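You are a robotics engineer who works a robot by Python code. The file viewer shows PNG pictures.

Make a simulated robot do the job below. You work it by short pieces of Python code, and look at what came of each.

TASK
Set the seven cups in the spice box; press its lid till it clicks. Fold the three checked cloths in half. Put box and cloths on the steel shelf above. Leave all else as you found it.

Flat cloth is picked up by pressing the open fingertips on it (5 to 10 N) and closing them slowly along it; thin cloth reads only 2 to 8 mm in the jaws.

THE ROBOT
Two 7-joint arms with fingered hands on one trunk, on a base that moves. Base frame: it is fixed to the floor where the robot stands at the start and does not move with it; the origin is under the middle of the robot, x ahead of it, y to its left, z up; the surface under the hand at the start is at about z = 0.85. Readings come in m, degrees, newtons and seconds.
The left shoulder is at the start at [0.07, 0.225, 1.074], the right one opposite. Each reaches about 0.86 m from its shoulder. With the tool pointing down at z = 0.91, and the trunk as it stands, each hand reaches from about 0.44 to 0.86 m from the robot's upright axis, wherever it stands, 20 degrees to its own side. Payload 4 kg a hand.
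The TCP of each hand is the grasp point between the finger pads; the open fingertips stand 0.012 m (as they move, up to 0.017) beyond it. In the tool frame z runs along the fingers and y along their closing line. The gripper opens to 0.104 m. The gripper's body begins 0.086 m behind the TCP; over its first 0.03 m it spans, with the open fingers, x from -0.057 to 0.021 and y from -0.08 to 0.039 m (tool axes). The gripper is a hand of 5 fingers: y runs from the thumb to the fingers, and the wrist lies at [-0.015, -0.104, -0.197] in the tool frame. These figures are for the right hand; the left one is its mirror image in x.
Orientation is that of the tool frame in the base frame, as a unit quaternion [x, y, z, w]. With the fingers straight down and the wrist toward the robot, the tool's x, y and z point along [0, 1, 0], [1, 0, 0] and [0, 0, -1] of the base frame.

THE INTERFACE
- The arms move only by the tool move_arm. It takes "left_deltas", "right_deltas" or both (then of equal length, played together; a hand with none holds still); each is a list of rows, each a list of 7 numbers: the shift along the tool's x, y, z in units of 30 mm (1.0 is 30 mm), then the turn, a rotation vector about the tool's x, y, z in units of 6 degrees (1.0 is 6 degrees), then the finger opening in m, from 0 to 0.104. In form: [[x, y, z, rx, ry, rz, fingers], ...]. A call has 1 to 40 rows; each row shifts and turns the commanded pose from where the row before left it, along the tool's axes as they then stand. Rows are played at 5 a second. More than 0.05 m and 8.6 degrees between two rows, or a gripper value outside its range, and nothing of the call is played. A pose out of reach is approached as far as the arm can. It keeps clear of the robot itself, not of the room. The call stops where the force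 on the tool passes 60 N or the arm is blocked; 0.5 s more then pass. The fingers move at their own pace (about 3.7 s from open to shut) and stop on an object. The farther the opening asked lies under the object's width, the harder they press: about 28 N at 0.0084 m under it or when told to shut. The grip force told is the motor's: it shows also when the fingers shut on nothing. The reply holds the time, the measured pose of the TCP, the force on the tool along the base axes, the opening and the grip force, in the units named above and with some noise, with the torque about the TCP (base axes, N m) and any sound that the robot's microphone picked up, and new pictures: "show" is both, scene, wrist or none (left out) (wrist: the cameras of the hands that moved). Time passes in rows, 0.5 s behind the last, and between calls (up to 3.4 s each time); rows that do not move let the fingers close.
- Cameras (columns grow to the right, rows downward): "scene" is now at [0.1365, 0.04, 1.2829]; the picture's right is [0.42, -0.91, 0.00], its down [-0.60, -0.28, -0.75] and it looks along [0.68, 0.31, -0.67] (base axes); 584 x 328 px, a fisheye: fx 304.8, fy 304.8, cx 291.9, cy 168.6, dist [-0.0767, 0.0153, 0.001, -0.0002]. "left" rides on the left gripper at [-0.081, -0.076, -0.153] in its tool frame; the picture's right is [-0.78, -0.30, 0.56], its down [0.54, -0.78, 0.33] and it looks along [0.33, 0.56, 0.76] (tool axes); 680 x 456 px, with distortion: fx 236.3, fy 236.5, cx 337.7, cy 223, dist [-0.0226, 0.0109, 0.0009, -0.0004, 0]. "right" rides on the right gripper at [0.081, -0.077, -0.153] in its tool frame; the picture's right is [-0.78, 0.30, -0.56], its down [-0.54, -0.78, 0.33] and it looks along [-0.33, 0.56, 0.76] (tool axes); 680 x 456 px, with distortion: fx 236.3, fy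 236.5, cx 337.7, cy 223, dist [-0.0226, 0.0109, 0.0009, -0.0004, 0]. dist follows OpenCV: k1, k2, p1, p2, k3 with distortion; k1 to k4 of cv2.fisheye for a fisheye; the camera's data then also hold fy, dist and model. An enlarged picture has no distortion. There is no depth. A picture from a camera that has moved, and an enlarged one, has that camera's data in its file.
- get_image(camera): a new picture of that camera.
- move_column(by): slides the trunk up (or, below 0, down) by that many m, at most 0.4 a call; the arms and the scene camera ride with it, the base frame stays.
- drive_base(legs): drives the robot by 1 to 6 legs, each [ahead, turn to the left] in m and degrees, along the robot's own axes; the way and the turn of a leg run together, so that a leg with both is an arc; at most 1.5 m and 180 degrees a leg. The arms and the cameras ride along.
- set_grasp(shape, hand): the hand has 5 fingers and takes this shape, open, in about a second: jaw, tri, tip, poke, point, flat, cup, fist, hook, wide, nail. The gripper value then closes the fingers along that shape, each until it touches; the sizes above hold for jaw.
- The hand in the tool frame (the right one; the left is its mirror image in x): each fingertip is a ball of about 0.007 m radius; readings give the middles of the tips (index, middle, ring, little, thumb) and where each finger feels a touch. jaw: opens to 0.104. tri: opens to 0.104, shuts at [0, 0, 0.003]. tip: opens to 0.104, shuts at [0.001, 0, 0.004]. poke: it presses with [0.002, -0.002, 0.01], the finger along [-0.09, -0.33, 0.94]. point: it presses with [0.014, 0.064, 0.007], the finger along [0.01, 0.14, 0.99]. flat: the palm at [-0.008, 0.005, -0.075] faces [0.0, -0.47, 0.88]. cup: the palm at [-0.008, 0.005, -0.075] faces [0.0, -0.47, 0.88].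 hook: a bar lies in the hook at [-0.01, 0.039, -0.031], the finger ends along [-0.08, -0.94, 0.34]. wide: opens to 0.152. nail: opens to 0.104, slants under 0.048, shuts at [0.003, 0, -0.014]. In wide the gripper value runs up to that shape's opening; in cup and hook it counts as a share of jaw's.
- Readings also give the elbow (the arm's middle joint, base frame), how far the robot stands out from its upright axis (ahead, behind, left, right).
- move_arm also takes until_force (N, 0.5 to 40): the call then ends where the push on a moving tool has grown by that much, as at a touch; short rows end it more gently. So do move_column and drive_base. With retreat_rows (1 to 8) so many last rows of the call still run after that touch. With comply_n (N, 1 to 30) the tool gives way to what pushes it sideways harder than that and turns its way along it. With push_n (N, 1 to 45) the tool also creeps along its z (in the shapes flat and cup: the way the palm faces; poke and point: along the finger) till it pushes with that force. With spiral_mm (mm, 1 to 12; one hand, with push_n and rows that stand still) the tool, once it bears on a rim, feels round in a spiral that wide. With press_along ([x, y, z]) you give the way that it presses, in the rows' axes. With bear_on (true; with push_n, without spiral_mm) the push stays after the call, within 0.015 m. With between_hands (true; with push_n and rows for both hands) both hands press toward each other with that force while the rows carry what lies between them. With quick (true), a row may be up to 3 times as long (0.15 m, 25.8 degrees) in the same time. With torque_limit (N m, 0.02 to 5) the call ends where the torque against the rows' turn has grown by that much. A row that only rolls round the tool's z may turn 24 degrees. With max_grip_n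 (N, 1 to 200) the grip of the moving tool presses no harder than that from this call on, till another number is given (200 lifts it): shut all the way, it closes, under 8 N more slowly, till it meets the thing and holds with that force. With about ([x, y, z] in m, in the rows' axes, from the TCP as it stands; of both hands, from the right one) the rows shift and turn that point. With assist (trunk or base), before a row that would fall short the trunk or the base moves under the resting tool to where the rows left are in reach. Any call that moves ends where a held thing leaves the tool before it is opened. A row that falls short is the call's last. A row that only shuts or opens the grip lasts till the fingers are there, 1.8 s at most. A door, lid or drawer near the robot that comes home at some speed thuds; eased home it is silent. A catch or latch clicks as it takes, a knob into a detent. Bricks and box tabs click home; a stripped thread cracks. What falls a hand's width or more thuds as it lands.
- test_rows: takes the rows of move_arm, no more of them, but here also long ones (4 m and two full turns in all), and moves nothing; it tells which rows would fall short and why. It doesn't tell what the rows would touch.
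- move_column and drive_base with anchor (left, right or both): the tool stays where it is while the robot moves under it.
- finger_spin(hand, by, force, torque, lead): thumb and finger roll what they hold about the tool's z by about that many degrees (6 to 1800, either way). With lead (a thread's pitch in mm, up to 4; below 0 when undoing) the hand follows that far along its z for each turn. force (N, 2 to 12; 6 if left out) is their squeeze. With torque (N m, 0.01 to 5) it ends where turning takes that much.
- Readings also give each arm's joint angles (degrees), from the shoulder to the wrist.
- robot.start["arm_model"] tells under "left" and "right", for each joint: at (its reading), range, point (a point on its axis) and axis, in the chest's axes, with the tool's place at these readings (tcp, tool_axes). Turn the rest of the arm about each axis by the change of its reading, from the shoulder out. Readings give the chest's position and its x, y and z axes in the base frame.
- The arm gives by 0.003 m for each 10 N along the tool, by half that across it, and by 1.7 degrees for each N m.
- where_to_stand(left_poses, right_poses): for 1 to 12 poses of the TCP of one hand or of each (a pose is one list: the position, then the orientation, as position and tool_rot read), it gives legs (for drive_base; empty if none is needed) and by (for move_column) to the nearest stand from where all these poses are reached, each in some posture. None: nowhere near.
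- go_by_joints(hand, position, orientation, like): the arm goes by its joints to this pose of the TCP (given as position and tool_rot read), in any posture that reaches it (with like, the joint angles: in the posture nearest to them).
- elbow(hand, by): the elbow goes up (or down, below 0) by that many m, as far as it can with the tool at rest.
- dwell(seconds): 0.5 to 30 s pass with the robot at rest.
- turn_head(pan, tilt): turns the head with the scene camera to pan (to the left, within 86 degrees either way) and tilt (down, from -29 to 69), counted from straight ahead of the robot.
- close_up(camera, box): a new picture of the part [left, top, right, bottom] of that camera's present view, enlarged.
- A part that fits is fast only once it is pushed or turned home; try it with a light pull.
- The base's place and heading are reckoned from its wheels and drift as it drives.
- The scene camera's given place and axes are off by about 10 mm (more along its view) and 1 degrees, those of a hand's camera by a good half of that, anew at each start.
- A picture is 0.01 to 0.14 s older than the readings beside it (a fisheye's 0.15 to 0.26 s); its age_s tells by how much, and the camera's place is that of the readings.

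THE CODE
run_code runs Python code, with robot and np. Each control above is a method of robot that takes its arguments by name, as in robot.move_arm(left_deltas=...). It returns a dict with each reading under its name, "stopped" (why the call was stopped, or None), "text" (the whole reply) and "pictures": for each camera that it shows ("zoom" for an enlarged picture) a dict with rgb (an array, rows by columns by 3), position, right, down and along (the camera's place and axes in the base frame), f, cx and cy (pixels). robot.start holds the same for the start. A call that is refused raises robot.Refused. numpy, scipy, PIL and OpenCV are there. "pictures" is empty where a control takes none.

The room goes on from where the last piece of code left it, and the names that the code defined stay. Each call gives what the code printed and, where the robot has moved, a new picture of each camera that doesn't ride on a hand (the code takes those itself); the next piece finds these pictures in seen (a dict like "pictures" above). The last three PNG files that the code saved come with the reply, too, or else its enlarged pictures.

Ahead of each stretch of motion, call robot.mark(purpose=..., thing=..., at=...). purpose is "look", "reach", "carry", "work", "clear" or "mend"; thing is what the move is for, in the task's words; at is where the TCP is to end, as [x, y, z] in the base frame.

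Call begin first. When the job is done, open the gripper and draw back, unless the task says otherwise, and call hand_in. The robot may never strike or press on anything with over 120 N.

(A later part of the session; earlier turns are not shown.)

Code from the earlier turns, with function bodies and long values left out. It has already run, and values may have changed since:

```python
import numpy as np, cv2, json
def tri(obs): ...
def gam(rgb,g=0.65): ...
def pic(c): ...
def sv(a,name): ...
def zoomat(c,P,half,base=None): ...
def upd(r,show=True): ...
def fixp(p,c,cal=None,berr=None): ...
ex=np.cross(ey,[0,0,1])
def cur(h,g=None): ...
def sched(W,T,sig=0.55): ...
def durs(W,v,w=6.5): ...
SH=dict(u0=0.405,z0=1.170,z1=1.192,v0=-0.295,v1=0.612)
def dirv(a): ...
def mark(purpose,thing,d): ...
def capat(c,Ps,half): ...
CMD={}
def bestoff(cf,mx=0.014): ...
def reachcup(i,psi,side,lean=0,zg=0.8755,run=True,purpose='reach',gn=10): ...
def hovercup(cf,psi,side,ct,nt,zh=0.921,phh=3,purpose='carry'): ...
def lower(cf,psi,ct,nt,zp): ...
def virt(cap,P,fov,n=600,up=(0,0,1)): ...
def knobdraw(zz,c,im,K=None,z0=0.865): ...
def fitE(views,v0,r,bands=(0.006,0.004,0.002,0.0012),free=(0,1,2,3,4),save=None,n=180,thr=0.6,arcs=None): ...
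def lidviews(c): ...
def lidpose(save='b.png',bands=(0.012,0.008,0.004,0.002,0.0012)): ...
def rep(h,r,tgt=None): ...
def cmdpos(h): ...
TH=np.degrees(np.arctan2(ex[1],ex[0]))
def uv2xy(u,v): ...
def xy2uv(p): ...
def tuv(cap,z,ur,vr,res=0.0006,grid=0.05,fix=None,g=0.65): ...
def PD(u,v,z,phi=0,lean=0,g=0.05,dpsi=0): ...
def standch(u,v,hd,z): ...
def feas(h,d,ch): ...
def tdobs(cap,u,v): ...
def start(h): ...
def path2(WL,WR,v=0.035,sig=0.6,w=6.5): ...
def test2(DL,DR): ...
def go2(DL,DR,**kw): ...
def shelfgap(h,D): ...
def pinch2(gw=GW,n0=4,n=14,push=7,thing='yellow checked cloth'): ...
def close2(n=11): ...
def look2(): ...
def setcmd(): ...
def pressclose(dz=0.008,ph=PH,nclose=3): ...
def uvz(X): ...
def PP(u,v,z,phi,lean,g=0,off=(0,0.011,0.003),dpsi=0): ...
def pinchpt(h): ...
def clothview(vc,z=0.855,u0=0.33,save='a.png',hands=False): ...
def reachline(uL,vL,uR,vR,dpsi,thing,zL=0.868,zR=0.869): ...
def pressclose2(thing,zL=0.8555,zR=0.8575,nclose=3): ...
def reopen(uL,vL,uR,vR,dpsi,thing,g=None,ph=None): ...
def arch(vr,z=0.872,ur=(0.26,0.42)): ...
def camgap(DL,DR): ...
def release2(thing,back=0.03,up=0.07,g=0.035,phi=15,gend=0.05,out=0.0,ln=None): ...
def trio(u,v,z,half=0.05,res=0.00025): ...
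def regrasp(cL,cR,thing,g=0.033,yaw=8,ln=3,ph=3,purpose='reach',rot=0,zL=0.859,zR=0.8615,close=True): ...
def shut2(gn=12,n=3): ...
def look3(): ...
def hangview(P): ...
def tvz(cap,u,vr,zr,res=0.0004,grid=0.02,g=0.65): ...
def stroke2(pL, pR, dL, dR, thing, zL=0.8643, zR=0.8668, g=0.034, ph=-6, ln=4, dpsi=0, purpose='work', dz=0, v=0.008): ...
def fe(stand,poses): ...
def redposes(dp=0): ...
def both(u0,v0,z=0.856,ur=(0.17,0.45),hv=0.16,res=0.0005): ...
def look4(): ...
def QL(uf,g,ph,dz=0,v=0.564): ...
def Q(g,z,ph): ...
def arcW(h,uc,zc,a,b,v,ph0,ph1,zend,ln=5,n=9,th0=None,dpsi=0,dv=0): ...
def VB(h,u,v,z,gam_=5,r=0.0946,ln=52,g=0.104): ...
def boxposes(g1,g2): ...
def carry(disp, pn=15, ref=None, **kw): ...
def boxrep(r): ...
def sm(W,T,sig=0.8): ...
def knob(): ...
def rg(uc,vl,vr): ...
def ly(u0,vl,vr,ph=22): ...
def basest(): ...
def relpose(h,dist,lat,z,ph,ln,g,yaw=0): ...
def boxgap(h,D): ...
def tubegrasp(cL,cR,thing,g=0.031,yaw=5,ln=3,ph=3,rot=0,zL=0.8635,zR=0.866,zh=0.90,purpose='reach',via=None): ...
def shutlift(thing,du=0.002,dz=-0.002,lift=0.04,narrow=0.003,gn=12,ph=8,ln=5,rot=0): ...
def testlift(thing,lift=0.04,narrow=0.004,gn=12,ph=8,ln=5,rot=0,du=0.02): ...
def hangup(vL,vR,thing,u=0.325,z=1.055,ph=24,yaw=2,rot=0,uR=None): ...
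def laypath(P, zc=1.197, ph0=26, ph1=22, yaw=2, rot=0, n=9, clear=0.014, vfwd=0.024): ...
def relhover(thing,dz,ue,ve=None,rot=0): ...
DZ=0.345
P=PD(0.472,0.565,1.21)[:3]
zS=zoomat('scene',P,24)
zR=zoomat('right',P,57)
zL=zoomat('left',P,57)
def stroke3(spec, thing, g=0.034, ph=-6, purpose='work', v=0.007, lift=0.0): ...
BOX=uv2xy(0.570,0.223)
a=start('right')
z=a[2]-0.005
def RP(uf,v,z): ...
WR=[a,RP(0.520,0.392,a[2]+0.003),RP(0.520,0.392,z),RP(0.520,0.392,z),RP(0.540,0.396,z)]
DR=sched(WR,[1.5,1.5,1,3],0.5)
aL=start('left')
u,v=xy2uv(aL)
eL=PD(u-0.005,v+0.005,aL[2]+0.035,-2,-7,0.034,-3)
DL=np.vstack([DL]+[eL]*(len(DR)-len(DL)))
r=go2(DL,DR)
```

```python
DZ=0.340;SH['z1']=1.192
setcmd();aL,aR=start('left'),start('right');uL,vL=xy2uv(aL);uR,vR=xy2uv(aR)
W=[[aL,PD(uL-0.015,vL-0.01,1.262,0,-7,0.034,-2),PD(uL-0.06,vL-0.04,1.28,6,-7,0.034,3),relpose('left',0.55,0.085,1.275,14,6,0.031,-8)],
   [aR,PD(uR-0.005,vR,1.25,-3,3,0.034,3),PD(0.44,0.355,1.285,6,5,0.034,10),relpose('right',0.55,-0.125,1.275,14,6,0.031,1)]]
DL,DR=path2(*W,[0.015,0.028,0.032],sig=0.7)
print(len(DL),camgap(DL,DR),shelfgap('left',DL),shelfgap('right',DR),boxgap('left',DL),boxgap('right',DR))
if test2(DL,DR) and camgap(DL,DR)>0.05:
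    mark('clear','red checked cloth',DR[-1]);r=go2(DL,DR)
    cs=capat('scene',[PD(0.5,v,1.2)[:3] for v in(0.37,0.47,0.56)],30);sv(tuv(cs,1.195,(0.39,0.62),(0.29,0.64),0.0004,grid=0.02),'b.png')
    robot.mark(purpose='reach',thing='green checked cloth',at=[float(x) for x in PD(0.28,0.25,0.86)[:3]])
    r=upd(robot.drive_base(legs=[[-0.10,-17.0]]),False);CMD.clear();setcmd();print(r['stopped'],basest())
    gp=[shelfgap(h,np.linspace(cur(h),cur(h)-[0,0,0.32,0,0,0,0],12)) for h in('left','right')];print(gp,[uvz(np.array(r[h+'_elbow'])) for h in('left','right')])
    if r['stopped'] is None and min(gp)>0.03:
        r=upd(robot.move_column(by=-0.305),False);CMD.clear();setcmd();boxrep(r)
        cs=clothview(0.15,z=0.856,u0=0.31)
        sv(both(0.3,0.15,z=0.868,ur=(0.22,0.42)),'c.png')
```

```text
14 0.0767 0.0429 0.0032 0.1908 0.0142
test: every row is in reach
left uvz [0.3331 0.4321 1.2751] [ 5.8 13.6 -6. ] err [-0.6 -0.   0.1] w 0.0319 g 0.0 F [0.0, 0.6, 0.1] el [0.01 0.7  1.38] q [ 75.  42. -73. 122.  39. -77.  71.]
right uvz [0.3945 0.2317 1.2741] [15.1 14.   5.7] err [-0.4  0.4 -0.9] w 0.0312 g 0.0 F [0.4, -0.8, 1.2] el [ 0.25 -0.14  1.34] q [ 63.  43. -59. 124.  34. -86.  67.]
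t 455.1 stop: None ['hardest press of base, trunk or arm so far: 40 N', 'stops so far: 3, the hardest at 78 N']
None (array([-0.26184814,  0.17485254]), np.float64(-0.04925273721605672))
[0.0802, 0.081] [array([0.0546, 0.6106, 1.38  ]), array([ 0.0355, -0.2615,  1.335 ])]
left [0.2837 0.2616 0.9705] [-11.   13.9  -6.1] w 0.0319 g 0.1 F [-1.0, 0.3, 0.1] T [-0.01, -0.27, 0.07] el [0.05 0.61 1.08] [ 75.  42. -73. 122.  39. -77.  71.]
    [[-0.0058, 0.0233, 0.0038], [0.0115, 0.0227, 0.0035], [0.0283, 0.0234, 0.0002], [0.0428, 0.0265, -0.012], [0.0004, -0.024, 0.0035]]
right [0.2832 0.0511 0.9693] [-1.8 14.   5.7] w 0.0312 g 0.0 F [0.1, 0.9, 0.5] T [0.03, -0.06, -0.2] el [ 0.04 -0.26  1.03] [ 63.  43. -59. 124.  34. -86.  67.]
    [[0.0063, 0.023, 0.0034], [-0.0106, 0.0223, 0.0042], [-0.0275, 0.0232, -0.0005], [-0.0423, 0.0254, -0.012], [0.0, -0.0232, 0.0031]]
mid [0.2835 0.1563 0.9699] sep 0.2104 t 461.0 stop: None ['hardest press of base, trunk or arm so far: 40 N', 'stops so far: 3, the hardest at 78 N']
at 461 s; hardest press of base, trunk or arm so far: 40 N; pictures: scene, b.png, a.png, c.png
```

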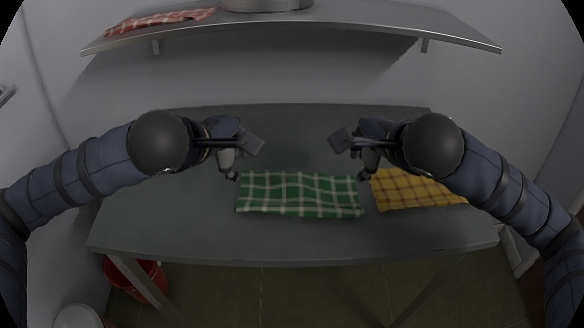

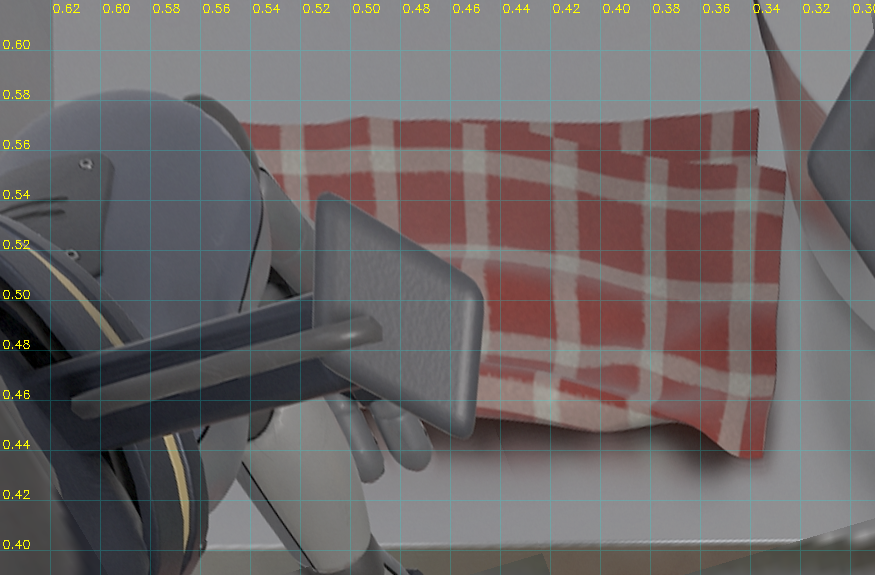

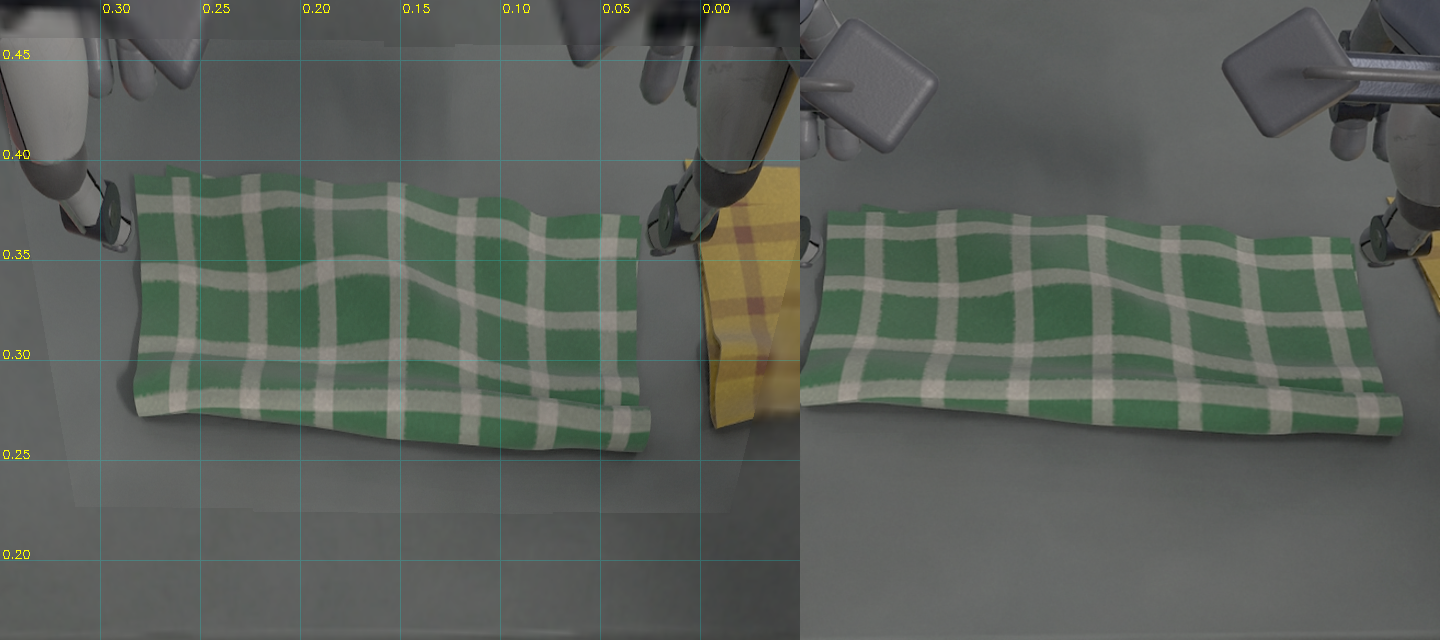

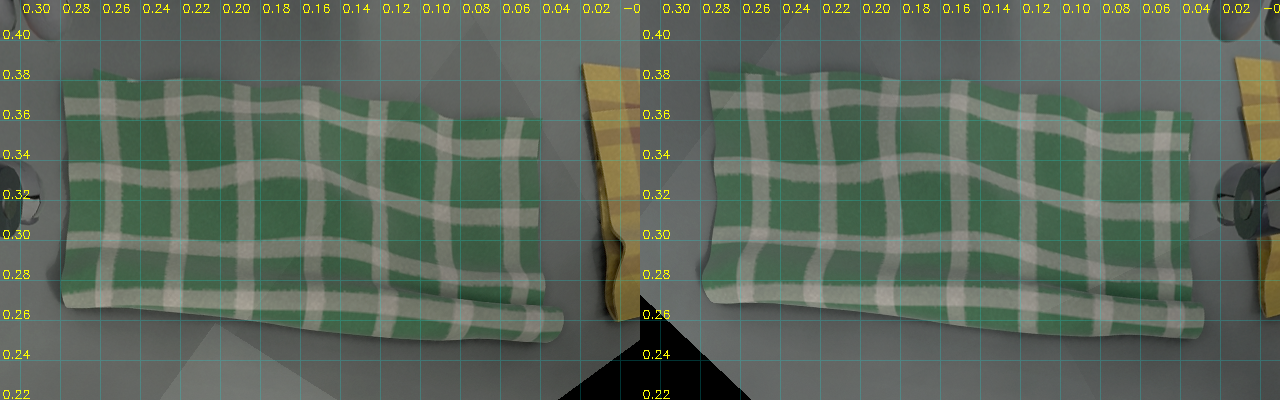

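```python
r=stroke3([(0.362,0.252,0.020,0,0.8645,4,-4),(0.342,0.060,0.016,0,0.8668,4,0)],'green checked cloth',purpose='reach')
if r:
    cs=clothview(0.15,z=0.856,u0=0.31)
    sv(both(0.3,0.15,z=0.868,ur=(0.22,0.43)),'c.png')
```

```text
15 cam 0.06 box 0.1878 shelf/wall 0.118 0.138
test: every row is in reach
left uvz [0.3566 0.2533 0.8657] [-6.9 -5.8 -4.1] err [-1.4 -0.3  1.2] w 0.0336 g 0.0 F [-3.3, 0.3, 3.0] el [0.09 0.54 1.05] q [ 73.  28. -77.  88.  51. -73.  58.]
right uvz [0.3333 0.0605 0.8683] [-2.8 -5.8  4.2] err [-0.6  0.6  1.5] w 0.0334 g 0.0 F [-2.0, -0.4, 1.7] el [ 0.06 -0.21  1.01] q [ 63.  33. -63.  97.  45. -82.  56.]
t 464.2 stop: None ['hardest press of base, trunk or arm so far: 40 N', 'stops so far: 3, the hardest at 78 N']
at 464 s; hardest press of base, trunk or arm so far: 40 N; pictures: scene, a.png, c.png
```

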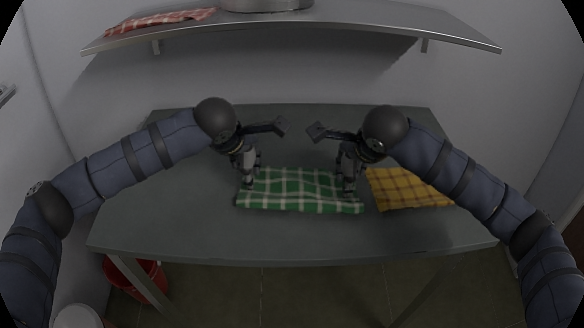

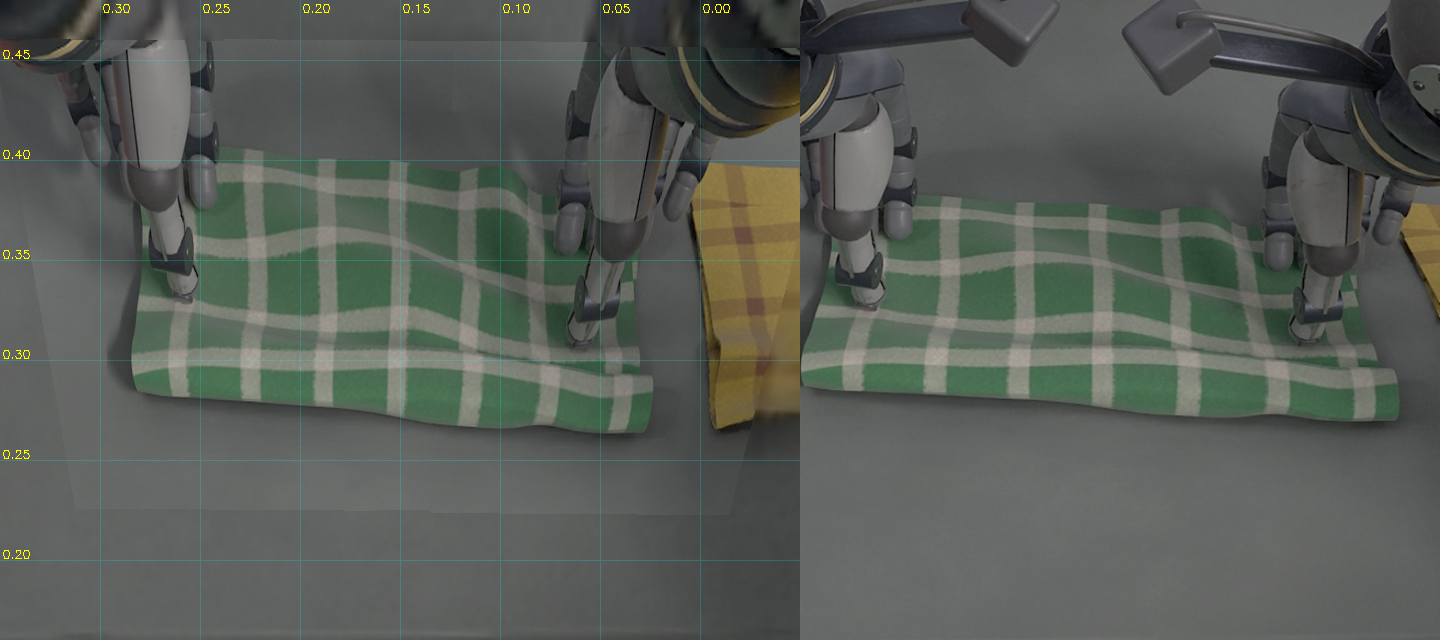

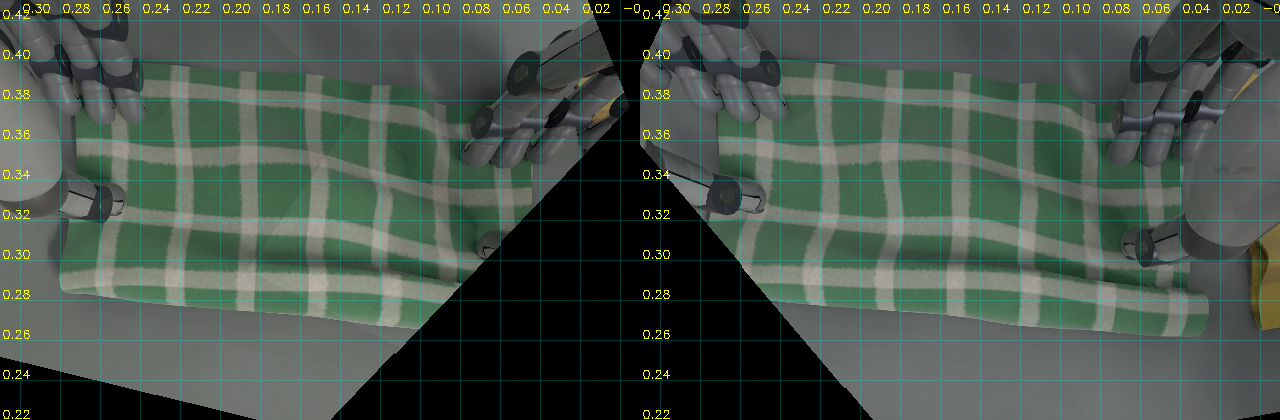

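```python
via=[]
for h,s in(('left',1),('right',-1)):
    a=start(h);u,v=xy2uv(a);via.append(PD(u-0.003,v,0.90,-3,-s*4,0.031,a[3]-TH))
r=tubegrasp((0.2905,0.2545),(0.2745,0.056),'green checked cloth',rot=-4.5,ph=6,zL=0.8635,zR=0.866,zh=0.888,via=via)
if r: look4()
```

```text
12 0.1159 0.1376 0.0612
test: every row is in reach
left uvz [0.2903 0.2543 0.8642] [-12.4   6.1  -3.2] err [-0.2 -0.2  0.7] w 0.0324 g 0.1 F [-0.5, 1.3, 2.1] el [0.06 0.59 1.04] q [ 68.  38. -80. 112.  35. -72.  69.]
right uvz [0.2741 0.0556 0.8665] [-2.4  6.1  3.4] err [-0.4 -0.4  0.5] w 0.0314 g 0.1 F [0.6, -0.1, 1.5] el [ 0.02 -0.25  0.99] q [ 55.  41. -65. 118.  29. -83.  68.]
t 466.7 stop: None ['left_touch: [-, -, -, -, [-0.0033, -0.0273, 0.0123]]', 'right_touch: [-, -, -, -, [0.0036, -0.0275, 0.0124]]', 'hardest press of base, trunk or arm so far: 40 N', 'stops so far: 3, the hardest at 78 N']
at 467 s; hardest press of base, trunk or arm so far: 40 N; pictures: scene, b.png, c.png
```

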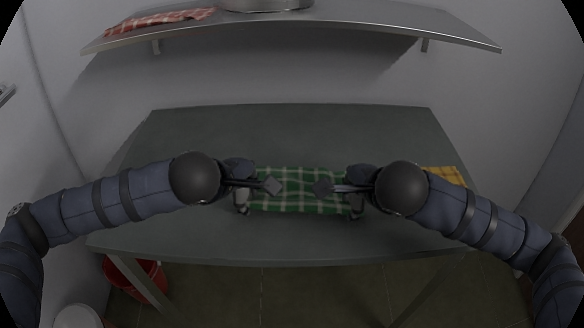

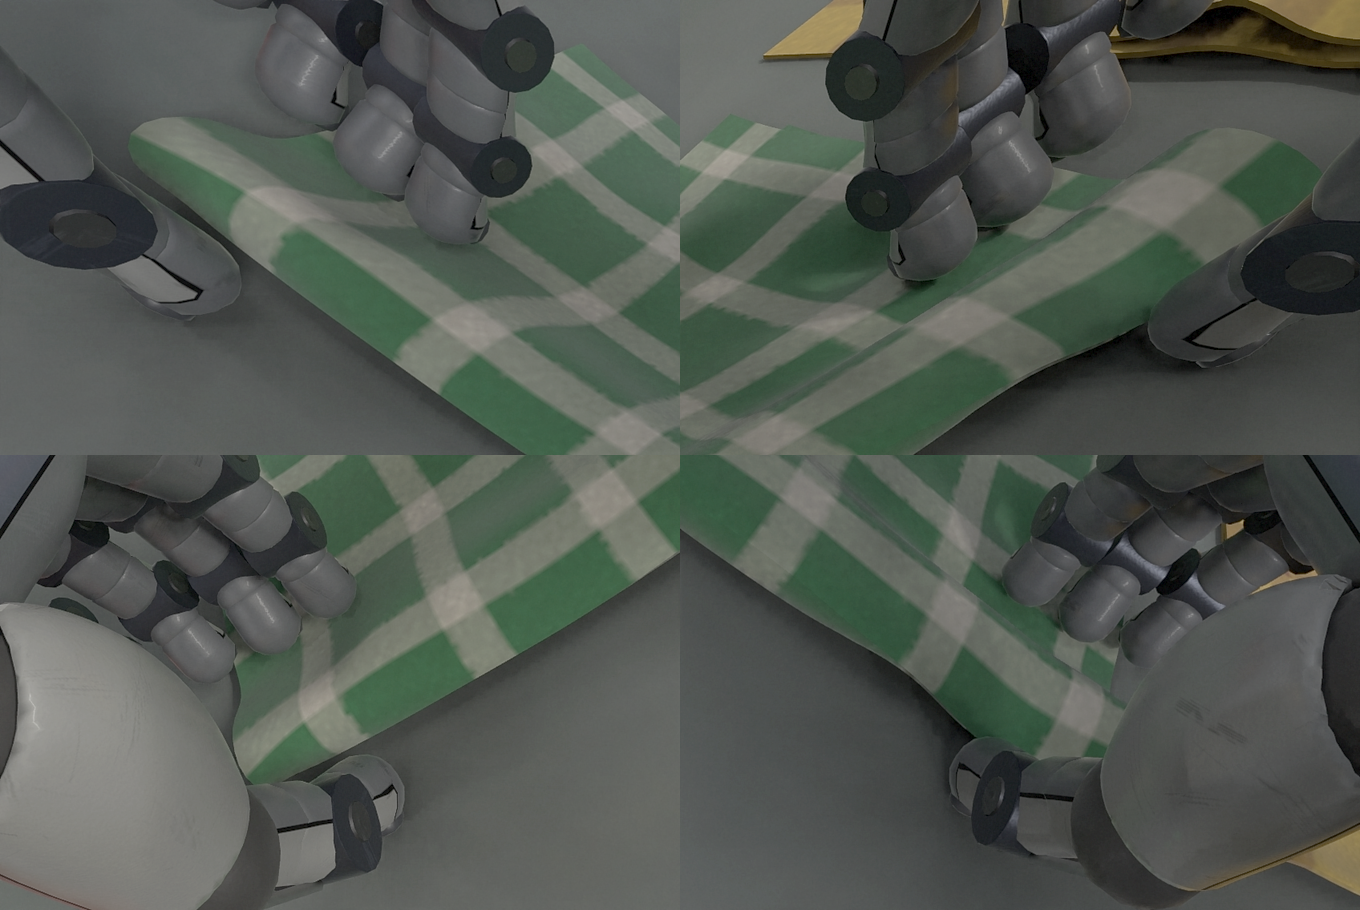

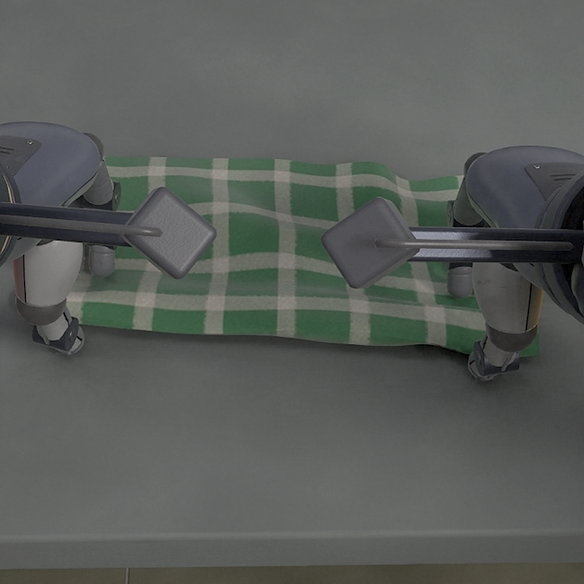

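```python
def shut3(thing,dz=-0.003,dph=-1.5,du=0.0,gn=12):
    D=[]
    for h in('left','right'):
        a=start(h);b=a.copy();b[:2]+=du*ex[:2];b[2]+=dz;b[4]+=dph;c=b.copy();c[6]=0
        D.append(np.vstack([a,b,c,c,c]))
    mark('reach',thing,D[0][-1]);r=go2(*D,max_grip_n=gn)
    d=[float(np.linalg.norm(np.array(r[h+'_fingertips'][0])-np.array(r[h+'_fingertips'][4]))) for h in('left','right')];print('index-thumb',np.round(d,4),r['left_fingertips'],r['right_fingertips'])
    return r,d
r,d=shut3('green checked cloth')
if not r['stopped'] and min(d)>0.0125: r=testlift('green checked cloth',narrow=0.001,rot=-4.5)
look4()
```

```text
left uvz [0.2906 0.2542 0.8648] [-12.7   4.9  -2.9] err [ 0.1 -0.3  4.3] w 0.0 g 11.7 F [-0.2, 0.2, 6.4] el [0.06 0.59 1.04] q [ 69.  38. -80. 111.  37. -72.  68.]
right uvz [0.2748 0.0561 0.866 ] [-2.5  4.9  3.3] err [0.3 0.1 3. ] w 0.0 g 12.3 F [0.0, -0.4, 6.7] el [ 0.03 -0.25  0.99] q [ 56.  40. -65. 117.  30. -83.  68.]
t 469.1 stop: None ['hardest press of base, trunk or arm so far: 40 N', 'stops so far: 3, the hardest at 78 N']
index-thumb [0.0137 0.0149] [[-0.006, 0.0038, 0.0046], [0.0111, 0.0042, 0.0046], [0.0281, -0.0012, 0.0004], [0.0418, 0.0001, -0.0118], [-0.0002, -0.0085, 0.0028]] [[0.0071, 0.0036, 0.0043], [-0.0117, 0.0043, 0.0041], [-0.027, -0.0006, -0.0007], [-0.0428, 0.0017, -0.0115], [0.0, -0.0094, 0.0031]]
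0.0694
test: every row is in reach
left uvz [0.3105 0.2532 0.9002] [-10.4   7.9  -5. ] err [-0.  -0.3 -0.3] w 0.0 g 12.4 F [-1.9, 0.4, -0.7] el [0.06 0.59 1.05] q [ 71.  37. -77. 111.  37. -73.  68.]
right uvz [0.2949 0.0566 0.903 ] [-4.2  7.8  5. ] err [ 0.4 -0.5  0. ] w 0.0 g 12.0 F [0.8, 0.7, 0.9] el [ 0.04 -0.25  1.01] q [ 59.  40. -63. 117.  32. -84.  68.]
t 471.0 stop: None ['hardest press of base, trunk or arm so far: 40 N', 'stops so far: 3, the hardest at 78 N']
[[-0.006, 0.0038, 0.0046], [0.0115, 0.0029, 0.0046], [0.0281, -0.0012, 0.0004], [0.0418, 0.0001, -0.0118], [-0.0002, -0.0085, 0.0028]] [[0.0071, 0.0036, 0.0043], [-0.0107, 0.003, 0.0042], [-0.027, -0.0006, -0.0007], [-0.0428, 0.0017, -0.0115], [-0.0002, -0.0073, 0.0029]]
at 471 s; hardest press of base, trunk or arm so far: 40 N; pictures: scene, b.png, c.png
```

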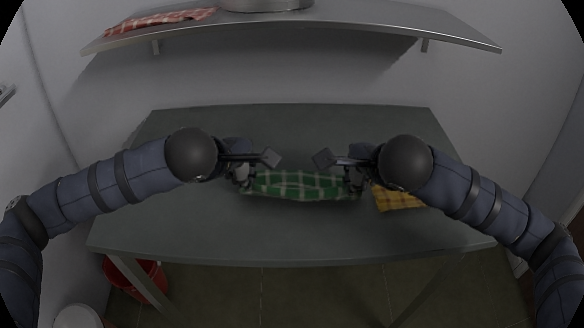

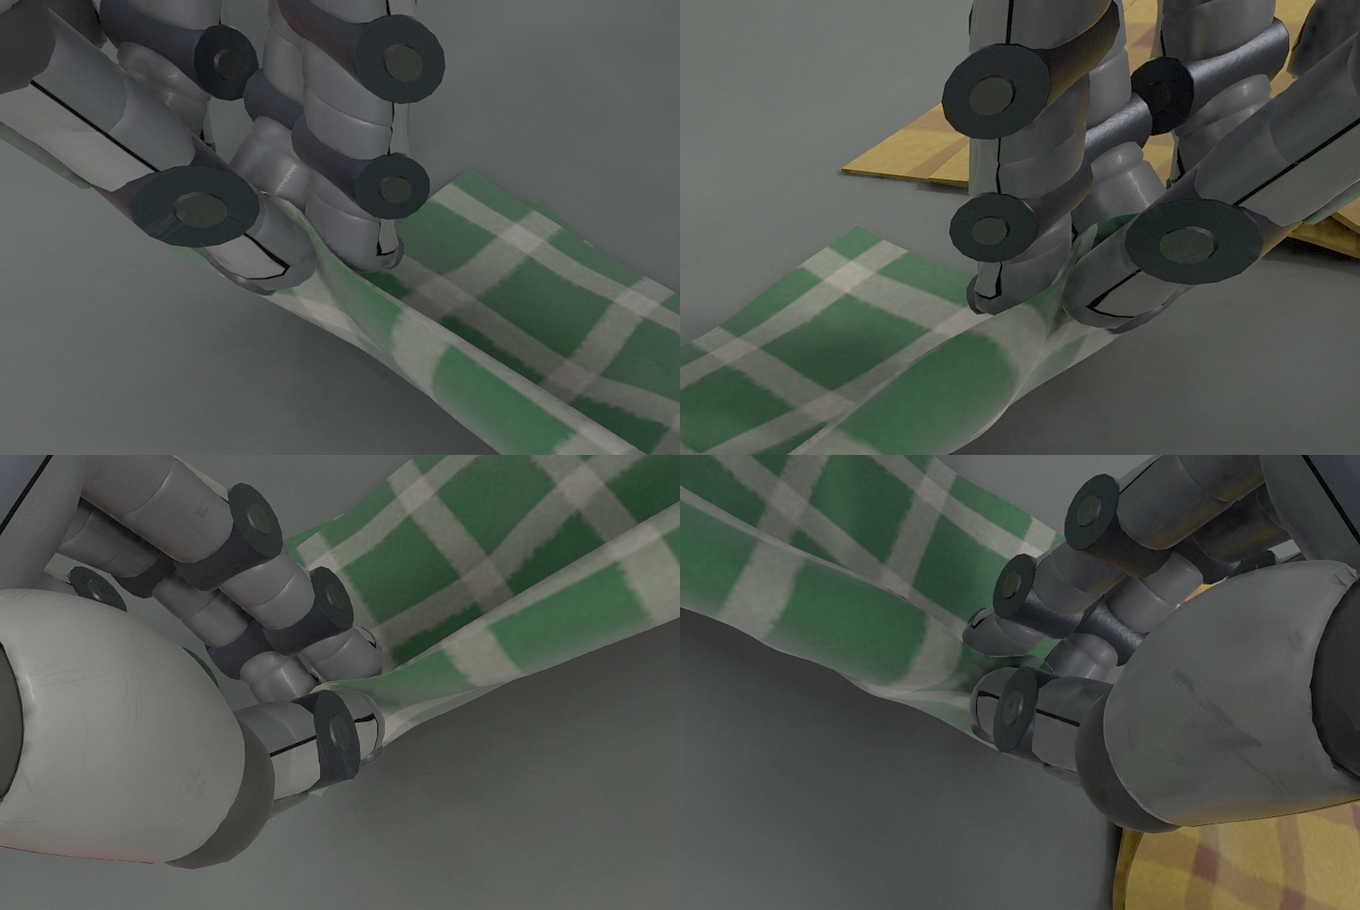

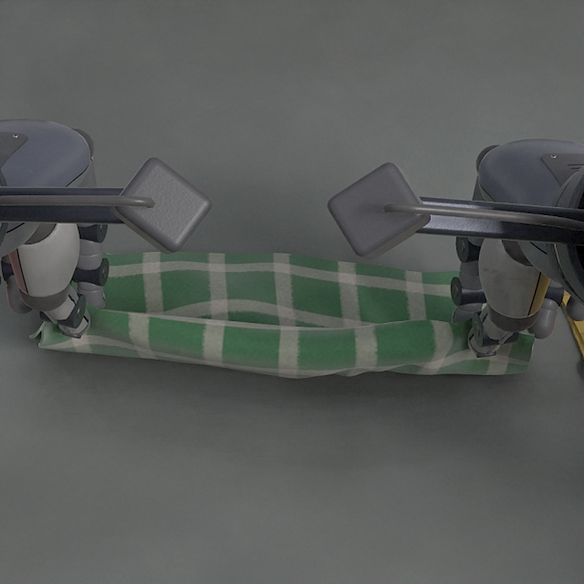

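```python
r=hangup(0.2535,0.0545,'green checked cloth',u=0.33,z=1.06,ph=22)
zS=zoomat('scene',PD(0.33,0.154,0.98)[:3],75);sv(gam(zS['rgb']),'a.png')
zL=zoomat('left',PD(0.33,0.154,0.97)[:3],215);zR=zoomat('right',PD(0.33,0.154,0.97)[:3],215)
sv(np.hstack([gam(zL['rgb'])[:450],gam(zR['rgb'])[:450]]),'b.png')
```

```text
14 0.0725 0.0725 0.0725
test: every row is in reach
left uvz [0.3299 0.2542 1.0597] [-5.3 22.1 -4.8] err [-0.1  0.7 -0.3] w 0.0 g 11.6 F [-1.6, 0.6, -1.9] el [0.08 0.58 1.11] q [ 84.  36. -70. 115.  37. -84.  72.]
right uvz [0.3305 0.0551 1.0604] [-1.1 22.   5. ] err [0.5 0.6 0.4] w 0.0 g 11.8 F [0.1, -0.3, 1.5] el [ 0.06 -0.24  1.07] q [ 73.  39. -56. 117.  36. -86.  61.]
t 474.1 stop: None ['hardest press of base, trunk or arm so far: 40 N', 'stops so far: 3, the hardest at 78 N']
at 475 s; hardest press of base, trunk or arm so far: 40 N; pictures: scene, a.png, b.png
```

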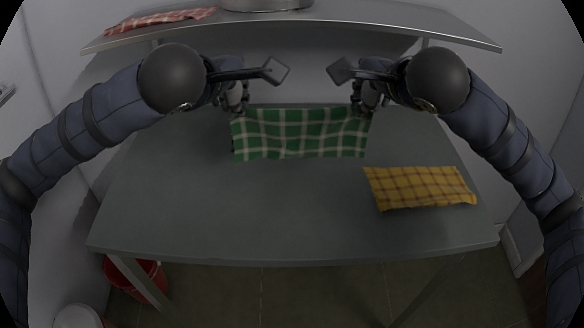

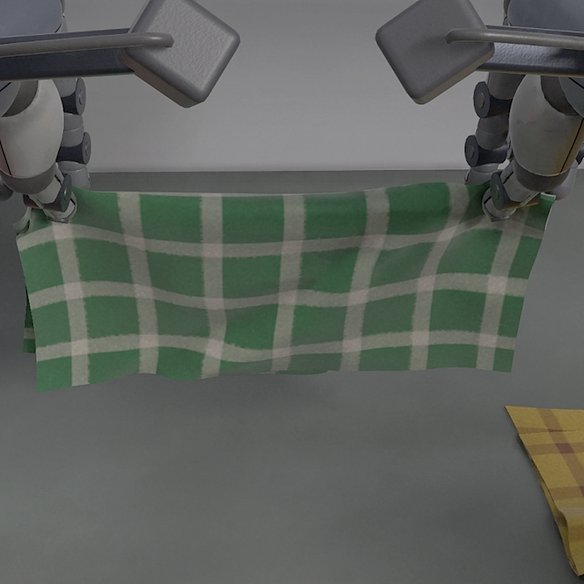

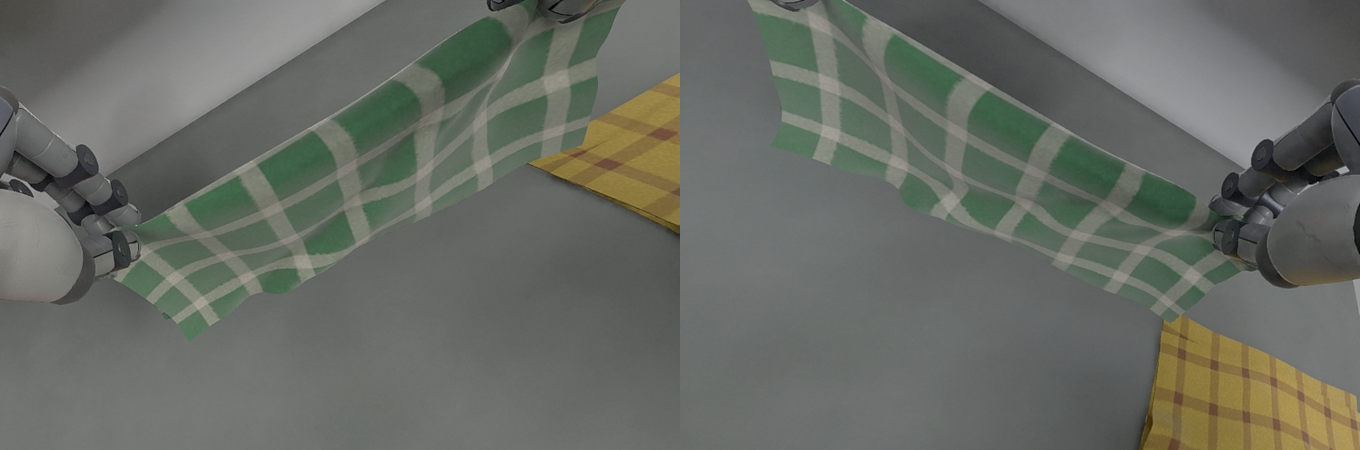

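```python
fS,fL,fR=fixp(zS,'scene'),fixp(zL,'left'),fixp(zR,'right')
for nm,obs in(('NL',[(fS,(38,391)),(fL,(190,342)),(fR,(91,146))]),('NR',[(fS,(511,372)),(fL,(583,147)),(fR,(492,324))]),('mid4',[(fS,(280,373)),(fL,(364,240)),(fR,(322,232))]),('FL',[(fS,(23,352)),(fL,(164,318))])):
    X,e=tri(obs);print(nm,uvz(X),np.round(e,4))
def ly2(u0,vl,vr,ph=30): return [('land',PD(u0,vl,1.33,ph,-5,0,-2),PD(u0,vr,1.33,ph,5,0,2)),('end',PD(u0-0.14,vl,1.21,22,-5,0,-2),PD(u0-0.14,vr,1.21,22,5,0,2)),('slide',PD(0.60,vl-0.02,1.208,4,-8,0.01,-2),PD(0.60,vr,1.208,4,8,0.01,2))]
for st in[(-0.135,0.155,-12,1.43),(-0.125,0.13,-10,1.43)]:
    print(st);fe(st,ly2(0.645,0.055,-0.145))
```

```text
NL [0.3322 0.2814 0.932 ] [0.0004 0.0016 0.0016]
NR [0.3348 0.0294 0.9407] [0.0006 0.0022 0.0021]
mid4 [0.3354 0.1525 0.9458] [0.0037 0.0041 0.0053]
FL [0.3466 0.2896 0.9466] [0.0002 0.0002]
(-0.135, 0.155, -12, 1.43)
  land l q=[ 82.  15. -73.  70.  18. -66.  70.] e=0.0 m=38 el=[0.31 0.36 1.39] | r q=[ 81.  24. -67.  57.  54. -36.  24.] e=0.0 m=47 el=[ 0.16 -0.26  1.39]
  end l q=[ 83.  22. -95.  98.  23. -79.  97.] e=0.0 m=36 el=[0.31 0.4  1.39] | r q=[ 80.  46. -90.  93.  38. -37.  60.] e=0.0 m=51 el=[ 0.08 -0.35  1.39]
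  slide l q=[ 82.  11. -82.  59.  48. -64.  67.] e=0.0 m=34 el=[0.31 0.34 1.39] | r q=[ 82.  19. -77.  44.  77. -50.  12.] e=0.0 m=42 el=[ 0.18 -0.23  1.39]
(-0.125, 0.13, -10, 1.43)
  land l q=[ 82.  17. -73.  74.  20. -67.  70.] e=0.0 m=40 el=[0.31 0.36 1.39] | r q=[ 81.  28. -69.  66.  48. -39.  34.] e=0.0 m=51 el=[ 0.17 -0.29  1.39]
  end l q=[ 83.  24. -95. 101.  22. -79.  97.] e=0.0 m=36 el=[0.31 0.4  1.39] | r q=[ 80.  48. -90.  99.  33. -41.  66.] e=0.0 m=45 el=[ 0.09 -0.37  1.39]
  slide l q=[ 82.  13. -83.  64.  48. -65.  68.] e=0.0 m=36 el=[0.31 0.34 1.39] | r q=[ 82.  25. -80.  55.  73. -50.  22.] e=0.0 m=48 el=[ 0.18 -0.27  1.39]
at 475 s; hardest press of base, trunk or arm so far: 40 N; pictures: none, as the robot has not moved
```

```python
gp=[shelfgap(h,np.linspace(cur(h),cur(h)+[0,0,0.305,0,0,0,0],12)) for h in('left','right')];print(gp,r['trunk travel left (down, up)'])
assert min(gp)>0.03
robot.mark(purpose='carry',thing='green checked cloth',at=[float(x) for x in PD(0.52,0.048,1.21)[:3]])
r=upd(robot.move_column(by=0.295),False);print(r['stopped'])
r=upd(robot.drive_base(legs=[[0.135,-14.0]]),False);CMD.clear();setcmd();print(r['stopped'],basest(),[(uvz(cur(h)),cur(h)[3:6].round(1)) for h in('left','right')])
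if r['stopped'] is None:
    DL,DR=laypath([(0.645,0.047,0.128,0.126,1.2085),(0.645,-0.152,0.124,0.119,1.2095)],zc=1.193,ph0=28)
    print(len(DL),shelfgap('left',DL),shelfgap('right',DR),camgap(DL,DR),boxgap('left',DL))
    print('cloth edge to box',min(np.linalg.norm(xy2uv(d)+[0.008,0.036]-xy2uv(BOX))-0.104 for d in DL))
    if test2(DL,DR) and boxgap('left',DL)>0.006:
        mark('carry','green checked cloth',DL[-1]);r=go2(DL,DR,max_grip_n=12)
        sv(both(0.55,-0.05,z=1.196,ur=(0.44,0.70),hv=0.18),'a.png')
        sv(gam(zoomat('scene',PD(0.55,-0.05,1.2)[:3],68)['rgb']),'c.png')
        sv(np.hstack([gam(pic('left')['rgb']),gam(pic('right')['rgb'])]),'b.png')
```

```text
[0.0476, 0.0468] [-0.63, 0.31]
None
None (array([-0.13020128,  0.15790692]), np.float64(-13.749252737216056)) [(array([0.465 , 0.0888, 1.3541]), array([-19.3,  22.1,  -4.7])), (array([ 0.4167, -0.1048,  1.3548]), array([-15.2,  22. ,   5.1]))]
30 0.0041 0.0051 0.0723 0.0195
cloth edge to box 0.015562908157128116
test: every row is in reach
left uvz [0.5176 0.0476 1.2091] [-5.  21.9 -5. ] err [-0.3  0.6  0.6] w 0.0 g 11.6 F [-0.9, -0.4, 0.7] el [0.31 0.39 1.33] q [ 71.  22. -80.  96.  15. -83.  86.]
right uvz [ 0.5217 -0.1506  1.2099] [-1.  22.2  5.1] err [-0.4  1.4  0.4] w 0.0 g 11.9 F [0.4, 0.8, 1.7] el [ 0.07 -0.31  1.3 ] q [ 60.  37. -59.  88.  40. -46.  35.]
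t 488.9 stop: None ['hardest press of base, trunk or arm so far: 40 N', 'stops so far: 3, the hardest at 78 N']
at 489 s; hardest press of base, trunk or arm so far: 40 N; pictures: scene, a.png, c.png, b.png
```

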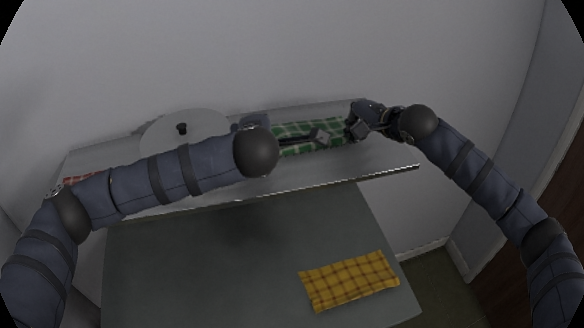

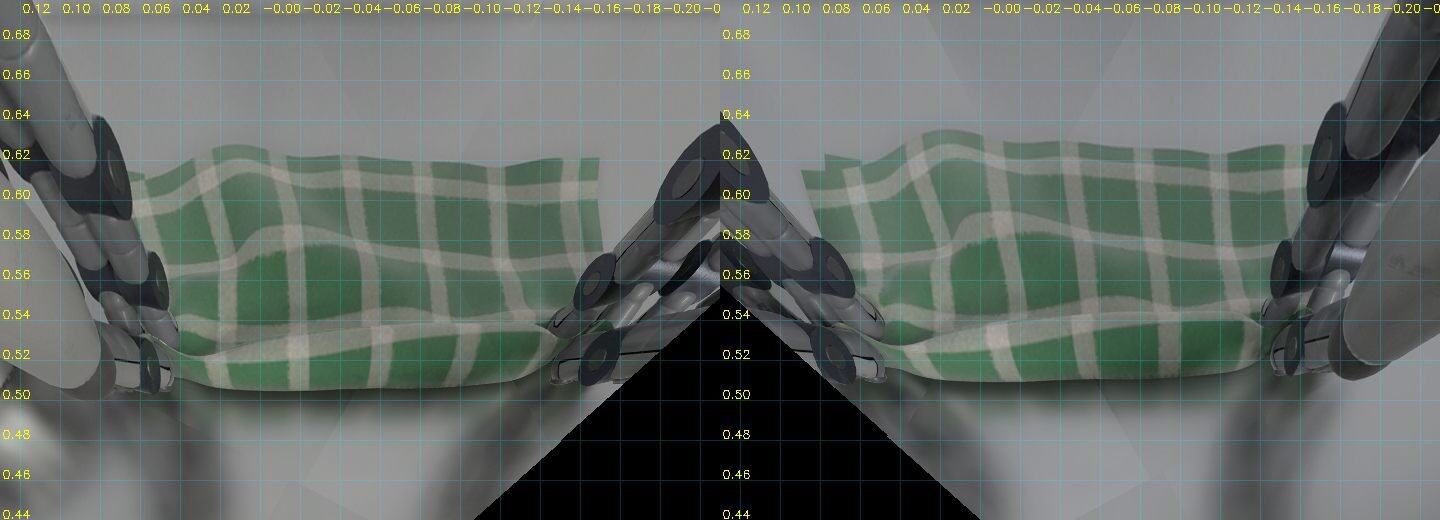

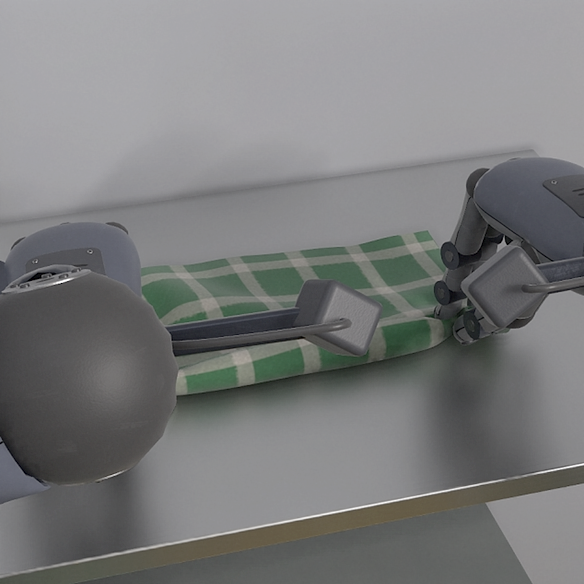

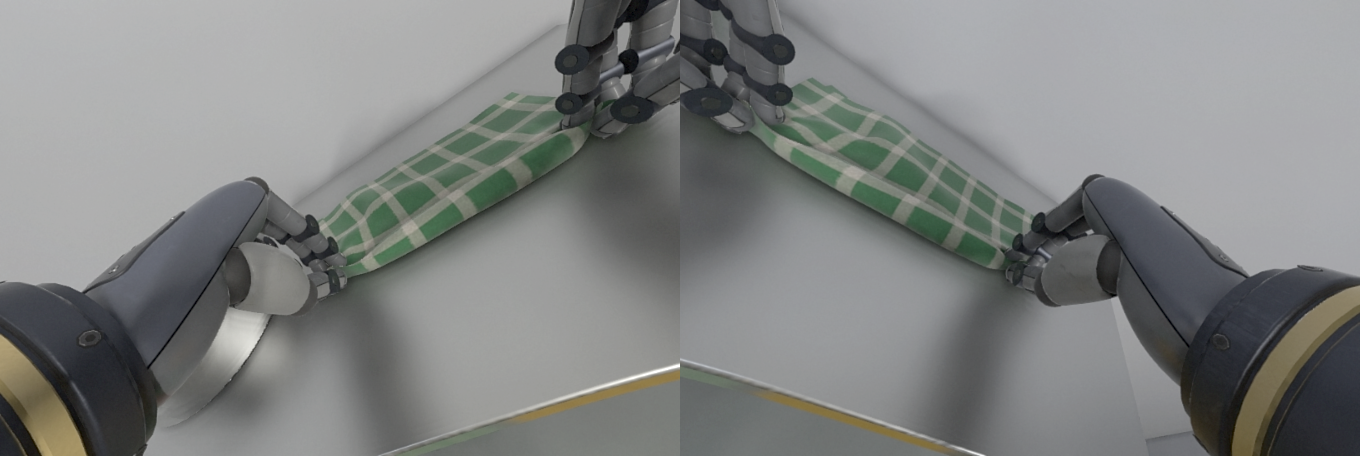

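```python
r=relhover('green checked cloth',DZ,(0.552,0.552),(0.036,-0.148))
if r:
    sv(both(0.55,-0.05,z=1.196,ur=(0.44,0.70),hv=0.18),'a.png')
    sv(gam(zoomat('scene',PD(0.55,-0.05,1.2)[:3],68)['rgb']),'c.png')
    sv(np.hstack([gam(pic('left')['rgb']),gam(pic('right')['rgb'])]),'b.png')
```

```text
13 0.0553 0.0158 0.2318
test: every row is in reach
left uvz [0.5516 0.0361 1.2457] [-4.9  3.1 -5.3] err [-0.4  0.2  0.7] w 0.0336 g 0.0 F [-2.2, 0.7, -0.1] el [0.32 0.35 1.38] q [ 79.  16. -71.  75.  40. -82.  69.]
right uvz [ 0.5517 -0.1472  1.2452] [-1.   3.3  5. ] err [-0.2  0.8  0.2] w 0.0334 g 0.0 F [-0.4, -0.5, 0.4] el [ 0.14 -0.27  1.37] q [ 76.  24. -62.  64.  61. -64.  20.]
t 491.9 stop: None ['hardest press of base, trunk or arm so far: 40 N', 'stops so far: 3, the hardest at 78 N']
at 492 s; hardest press of base, trunk or arm so far: 40 N; pictures: scene, a.png, c.png, b.png
```

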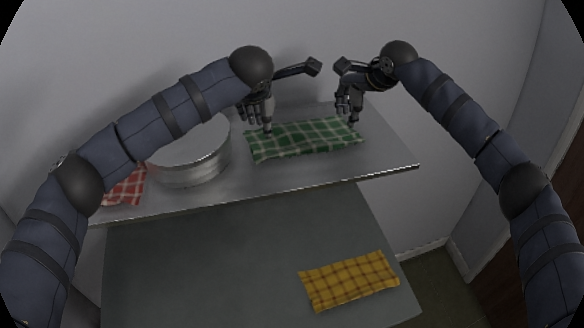

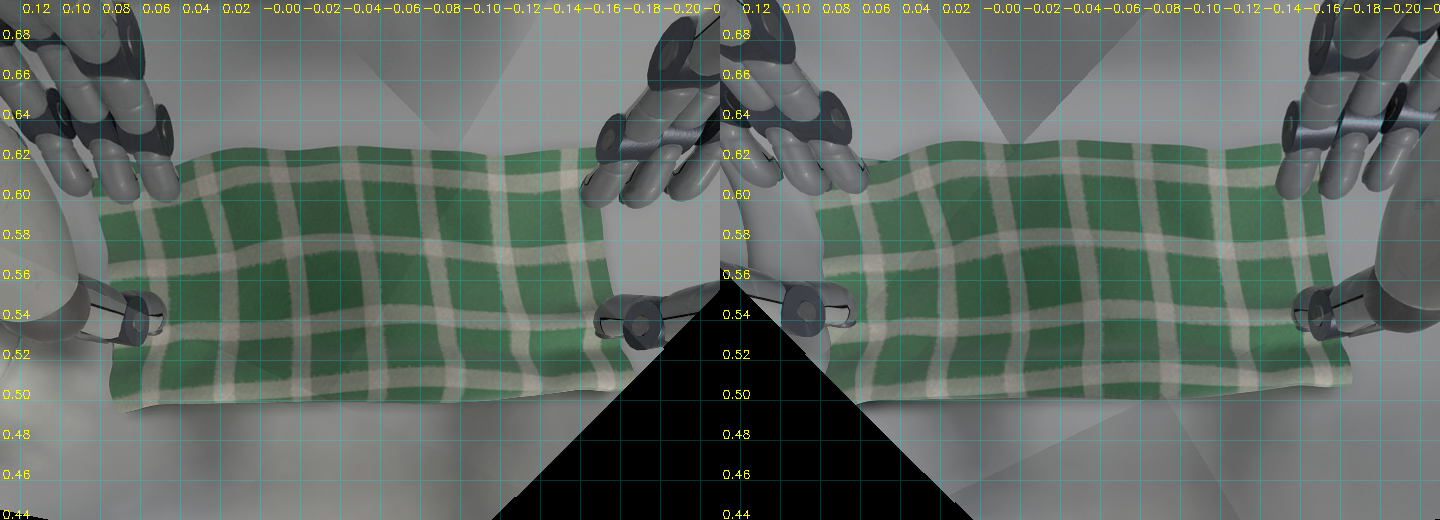

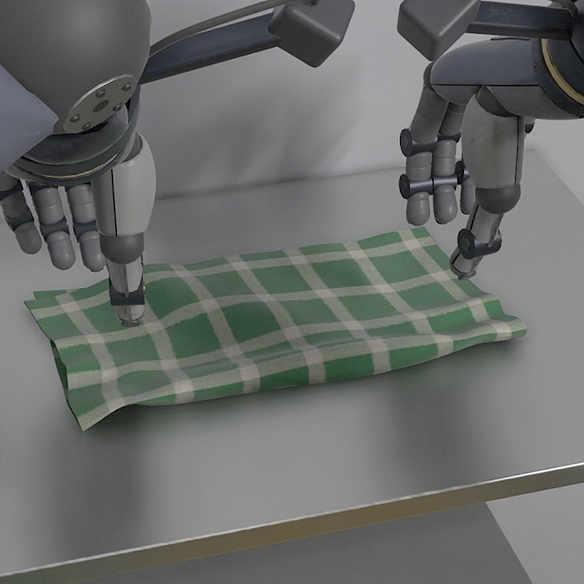

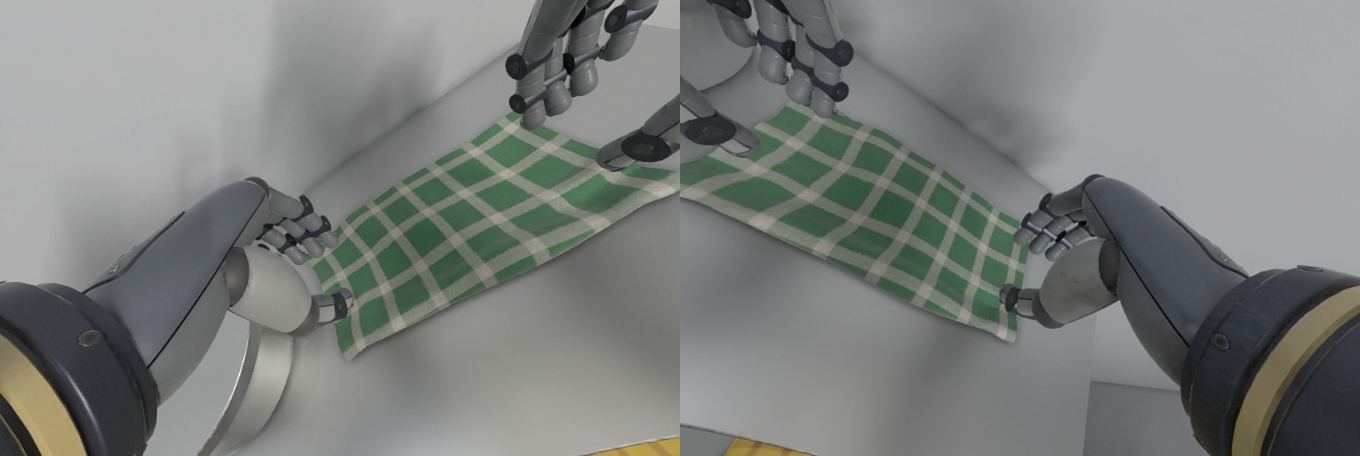

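```python
r=stroke3([(0.578,0.038,0.055,0.002,1.2050,8,-2),(0.578,-0.131,0.052,0.002,1.2070,8,2)],'green checked cloth',ph=-5,purpose='carry',v=0.008)
if r:
    sv(both(0.55,-0.05,z=1.196,ur=(0.48,0.72),hv=0.18),'a.png')
    sv(gam(zoomat('scene',PD(0.60,-0.05,1.2)[:3],62)['rgb']),'c.png')
```

```text
16 cam 0.0553 box 0.0181 shelf/wall -0.002 0.0
test: right hand would fall short: row 14 (row 14: the arm is stretched; short by 0.003 m and 0.0 degrees; no clear posture reaches the last pose from here; it does with the base 0.1 m ahead and 0.0 to the left; it does with the tool turned by [-1.0, -30.0, -4.0] degrees about the base axes; with assist the robot looks for a place fro
at 492 s; hardest press of base, trunk or arm so far: 40 N; pictures: scene
```

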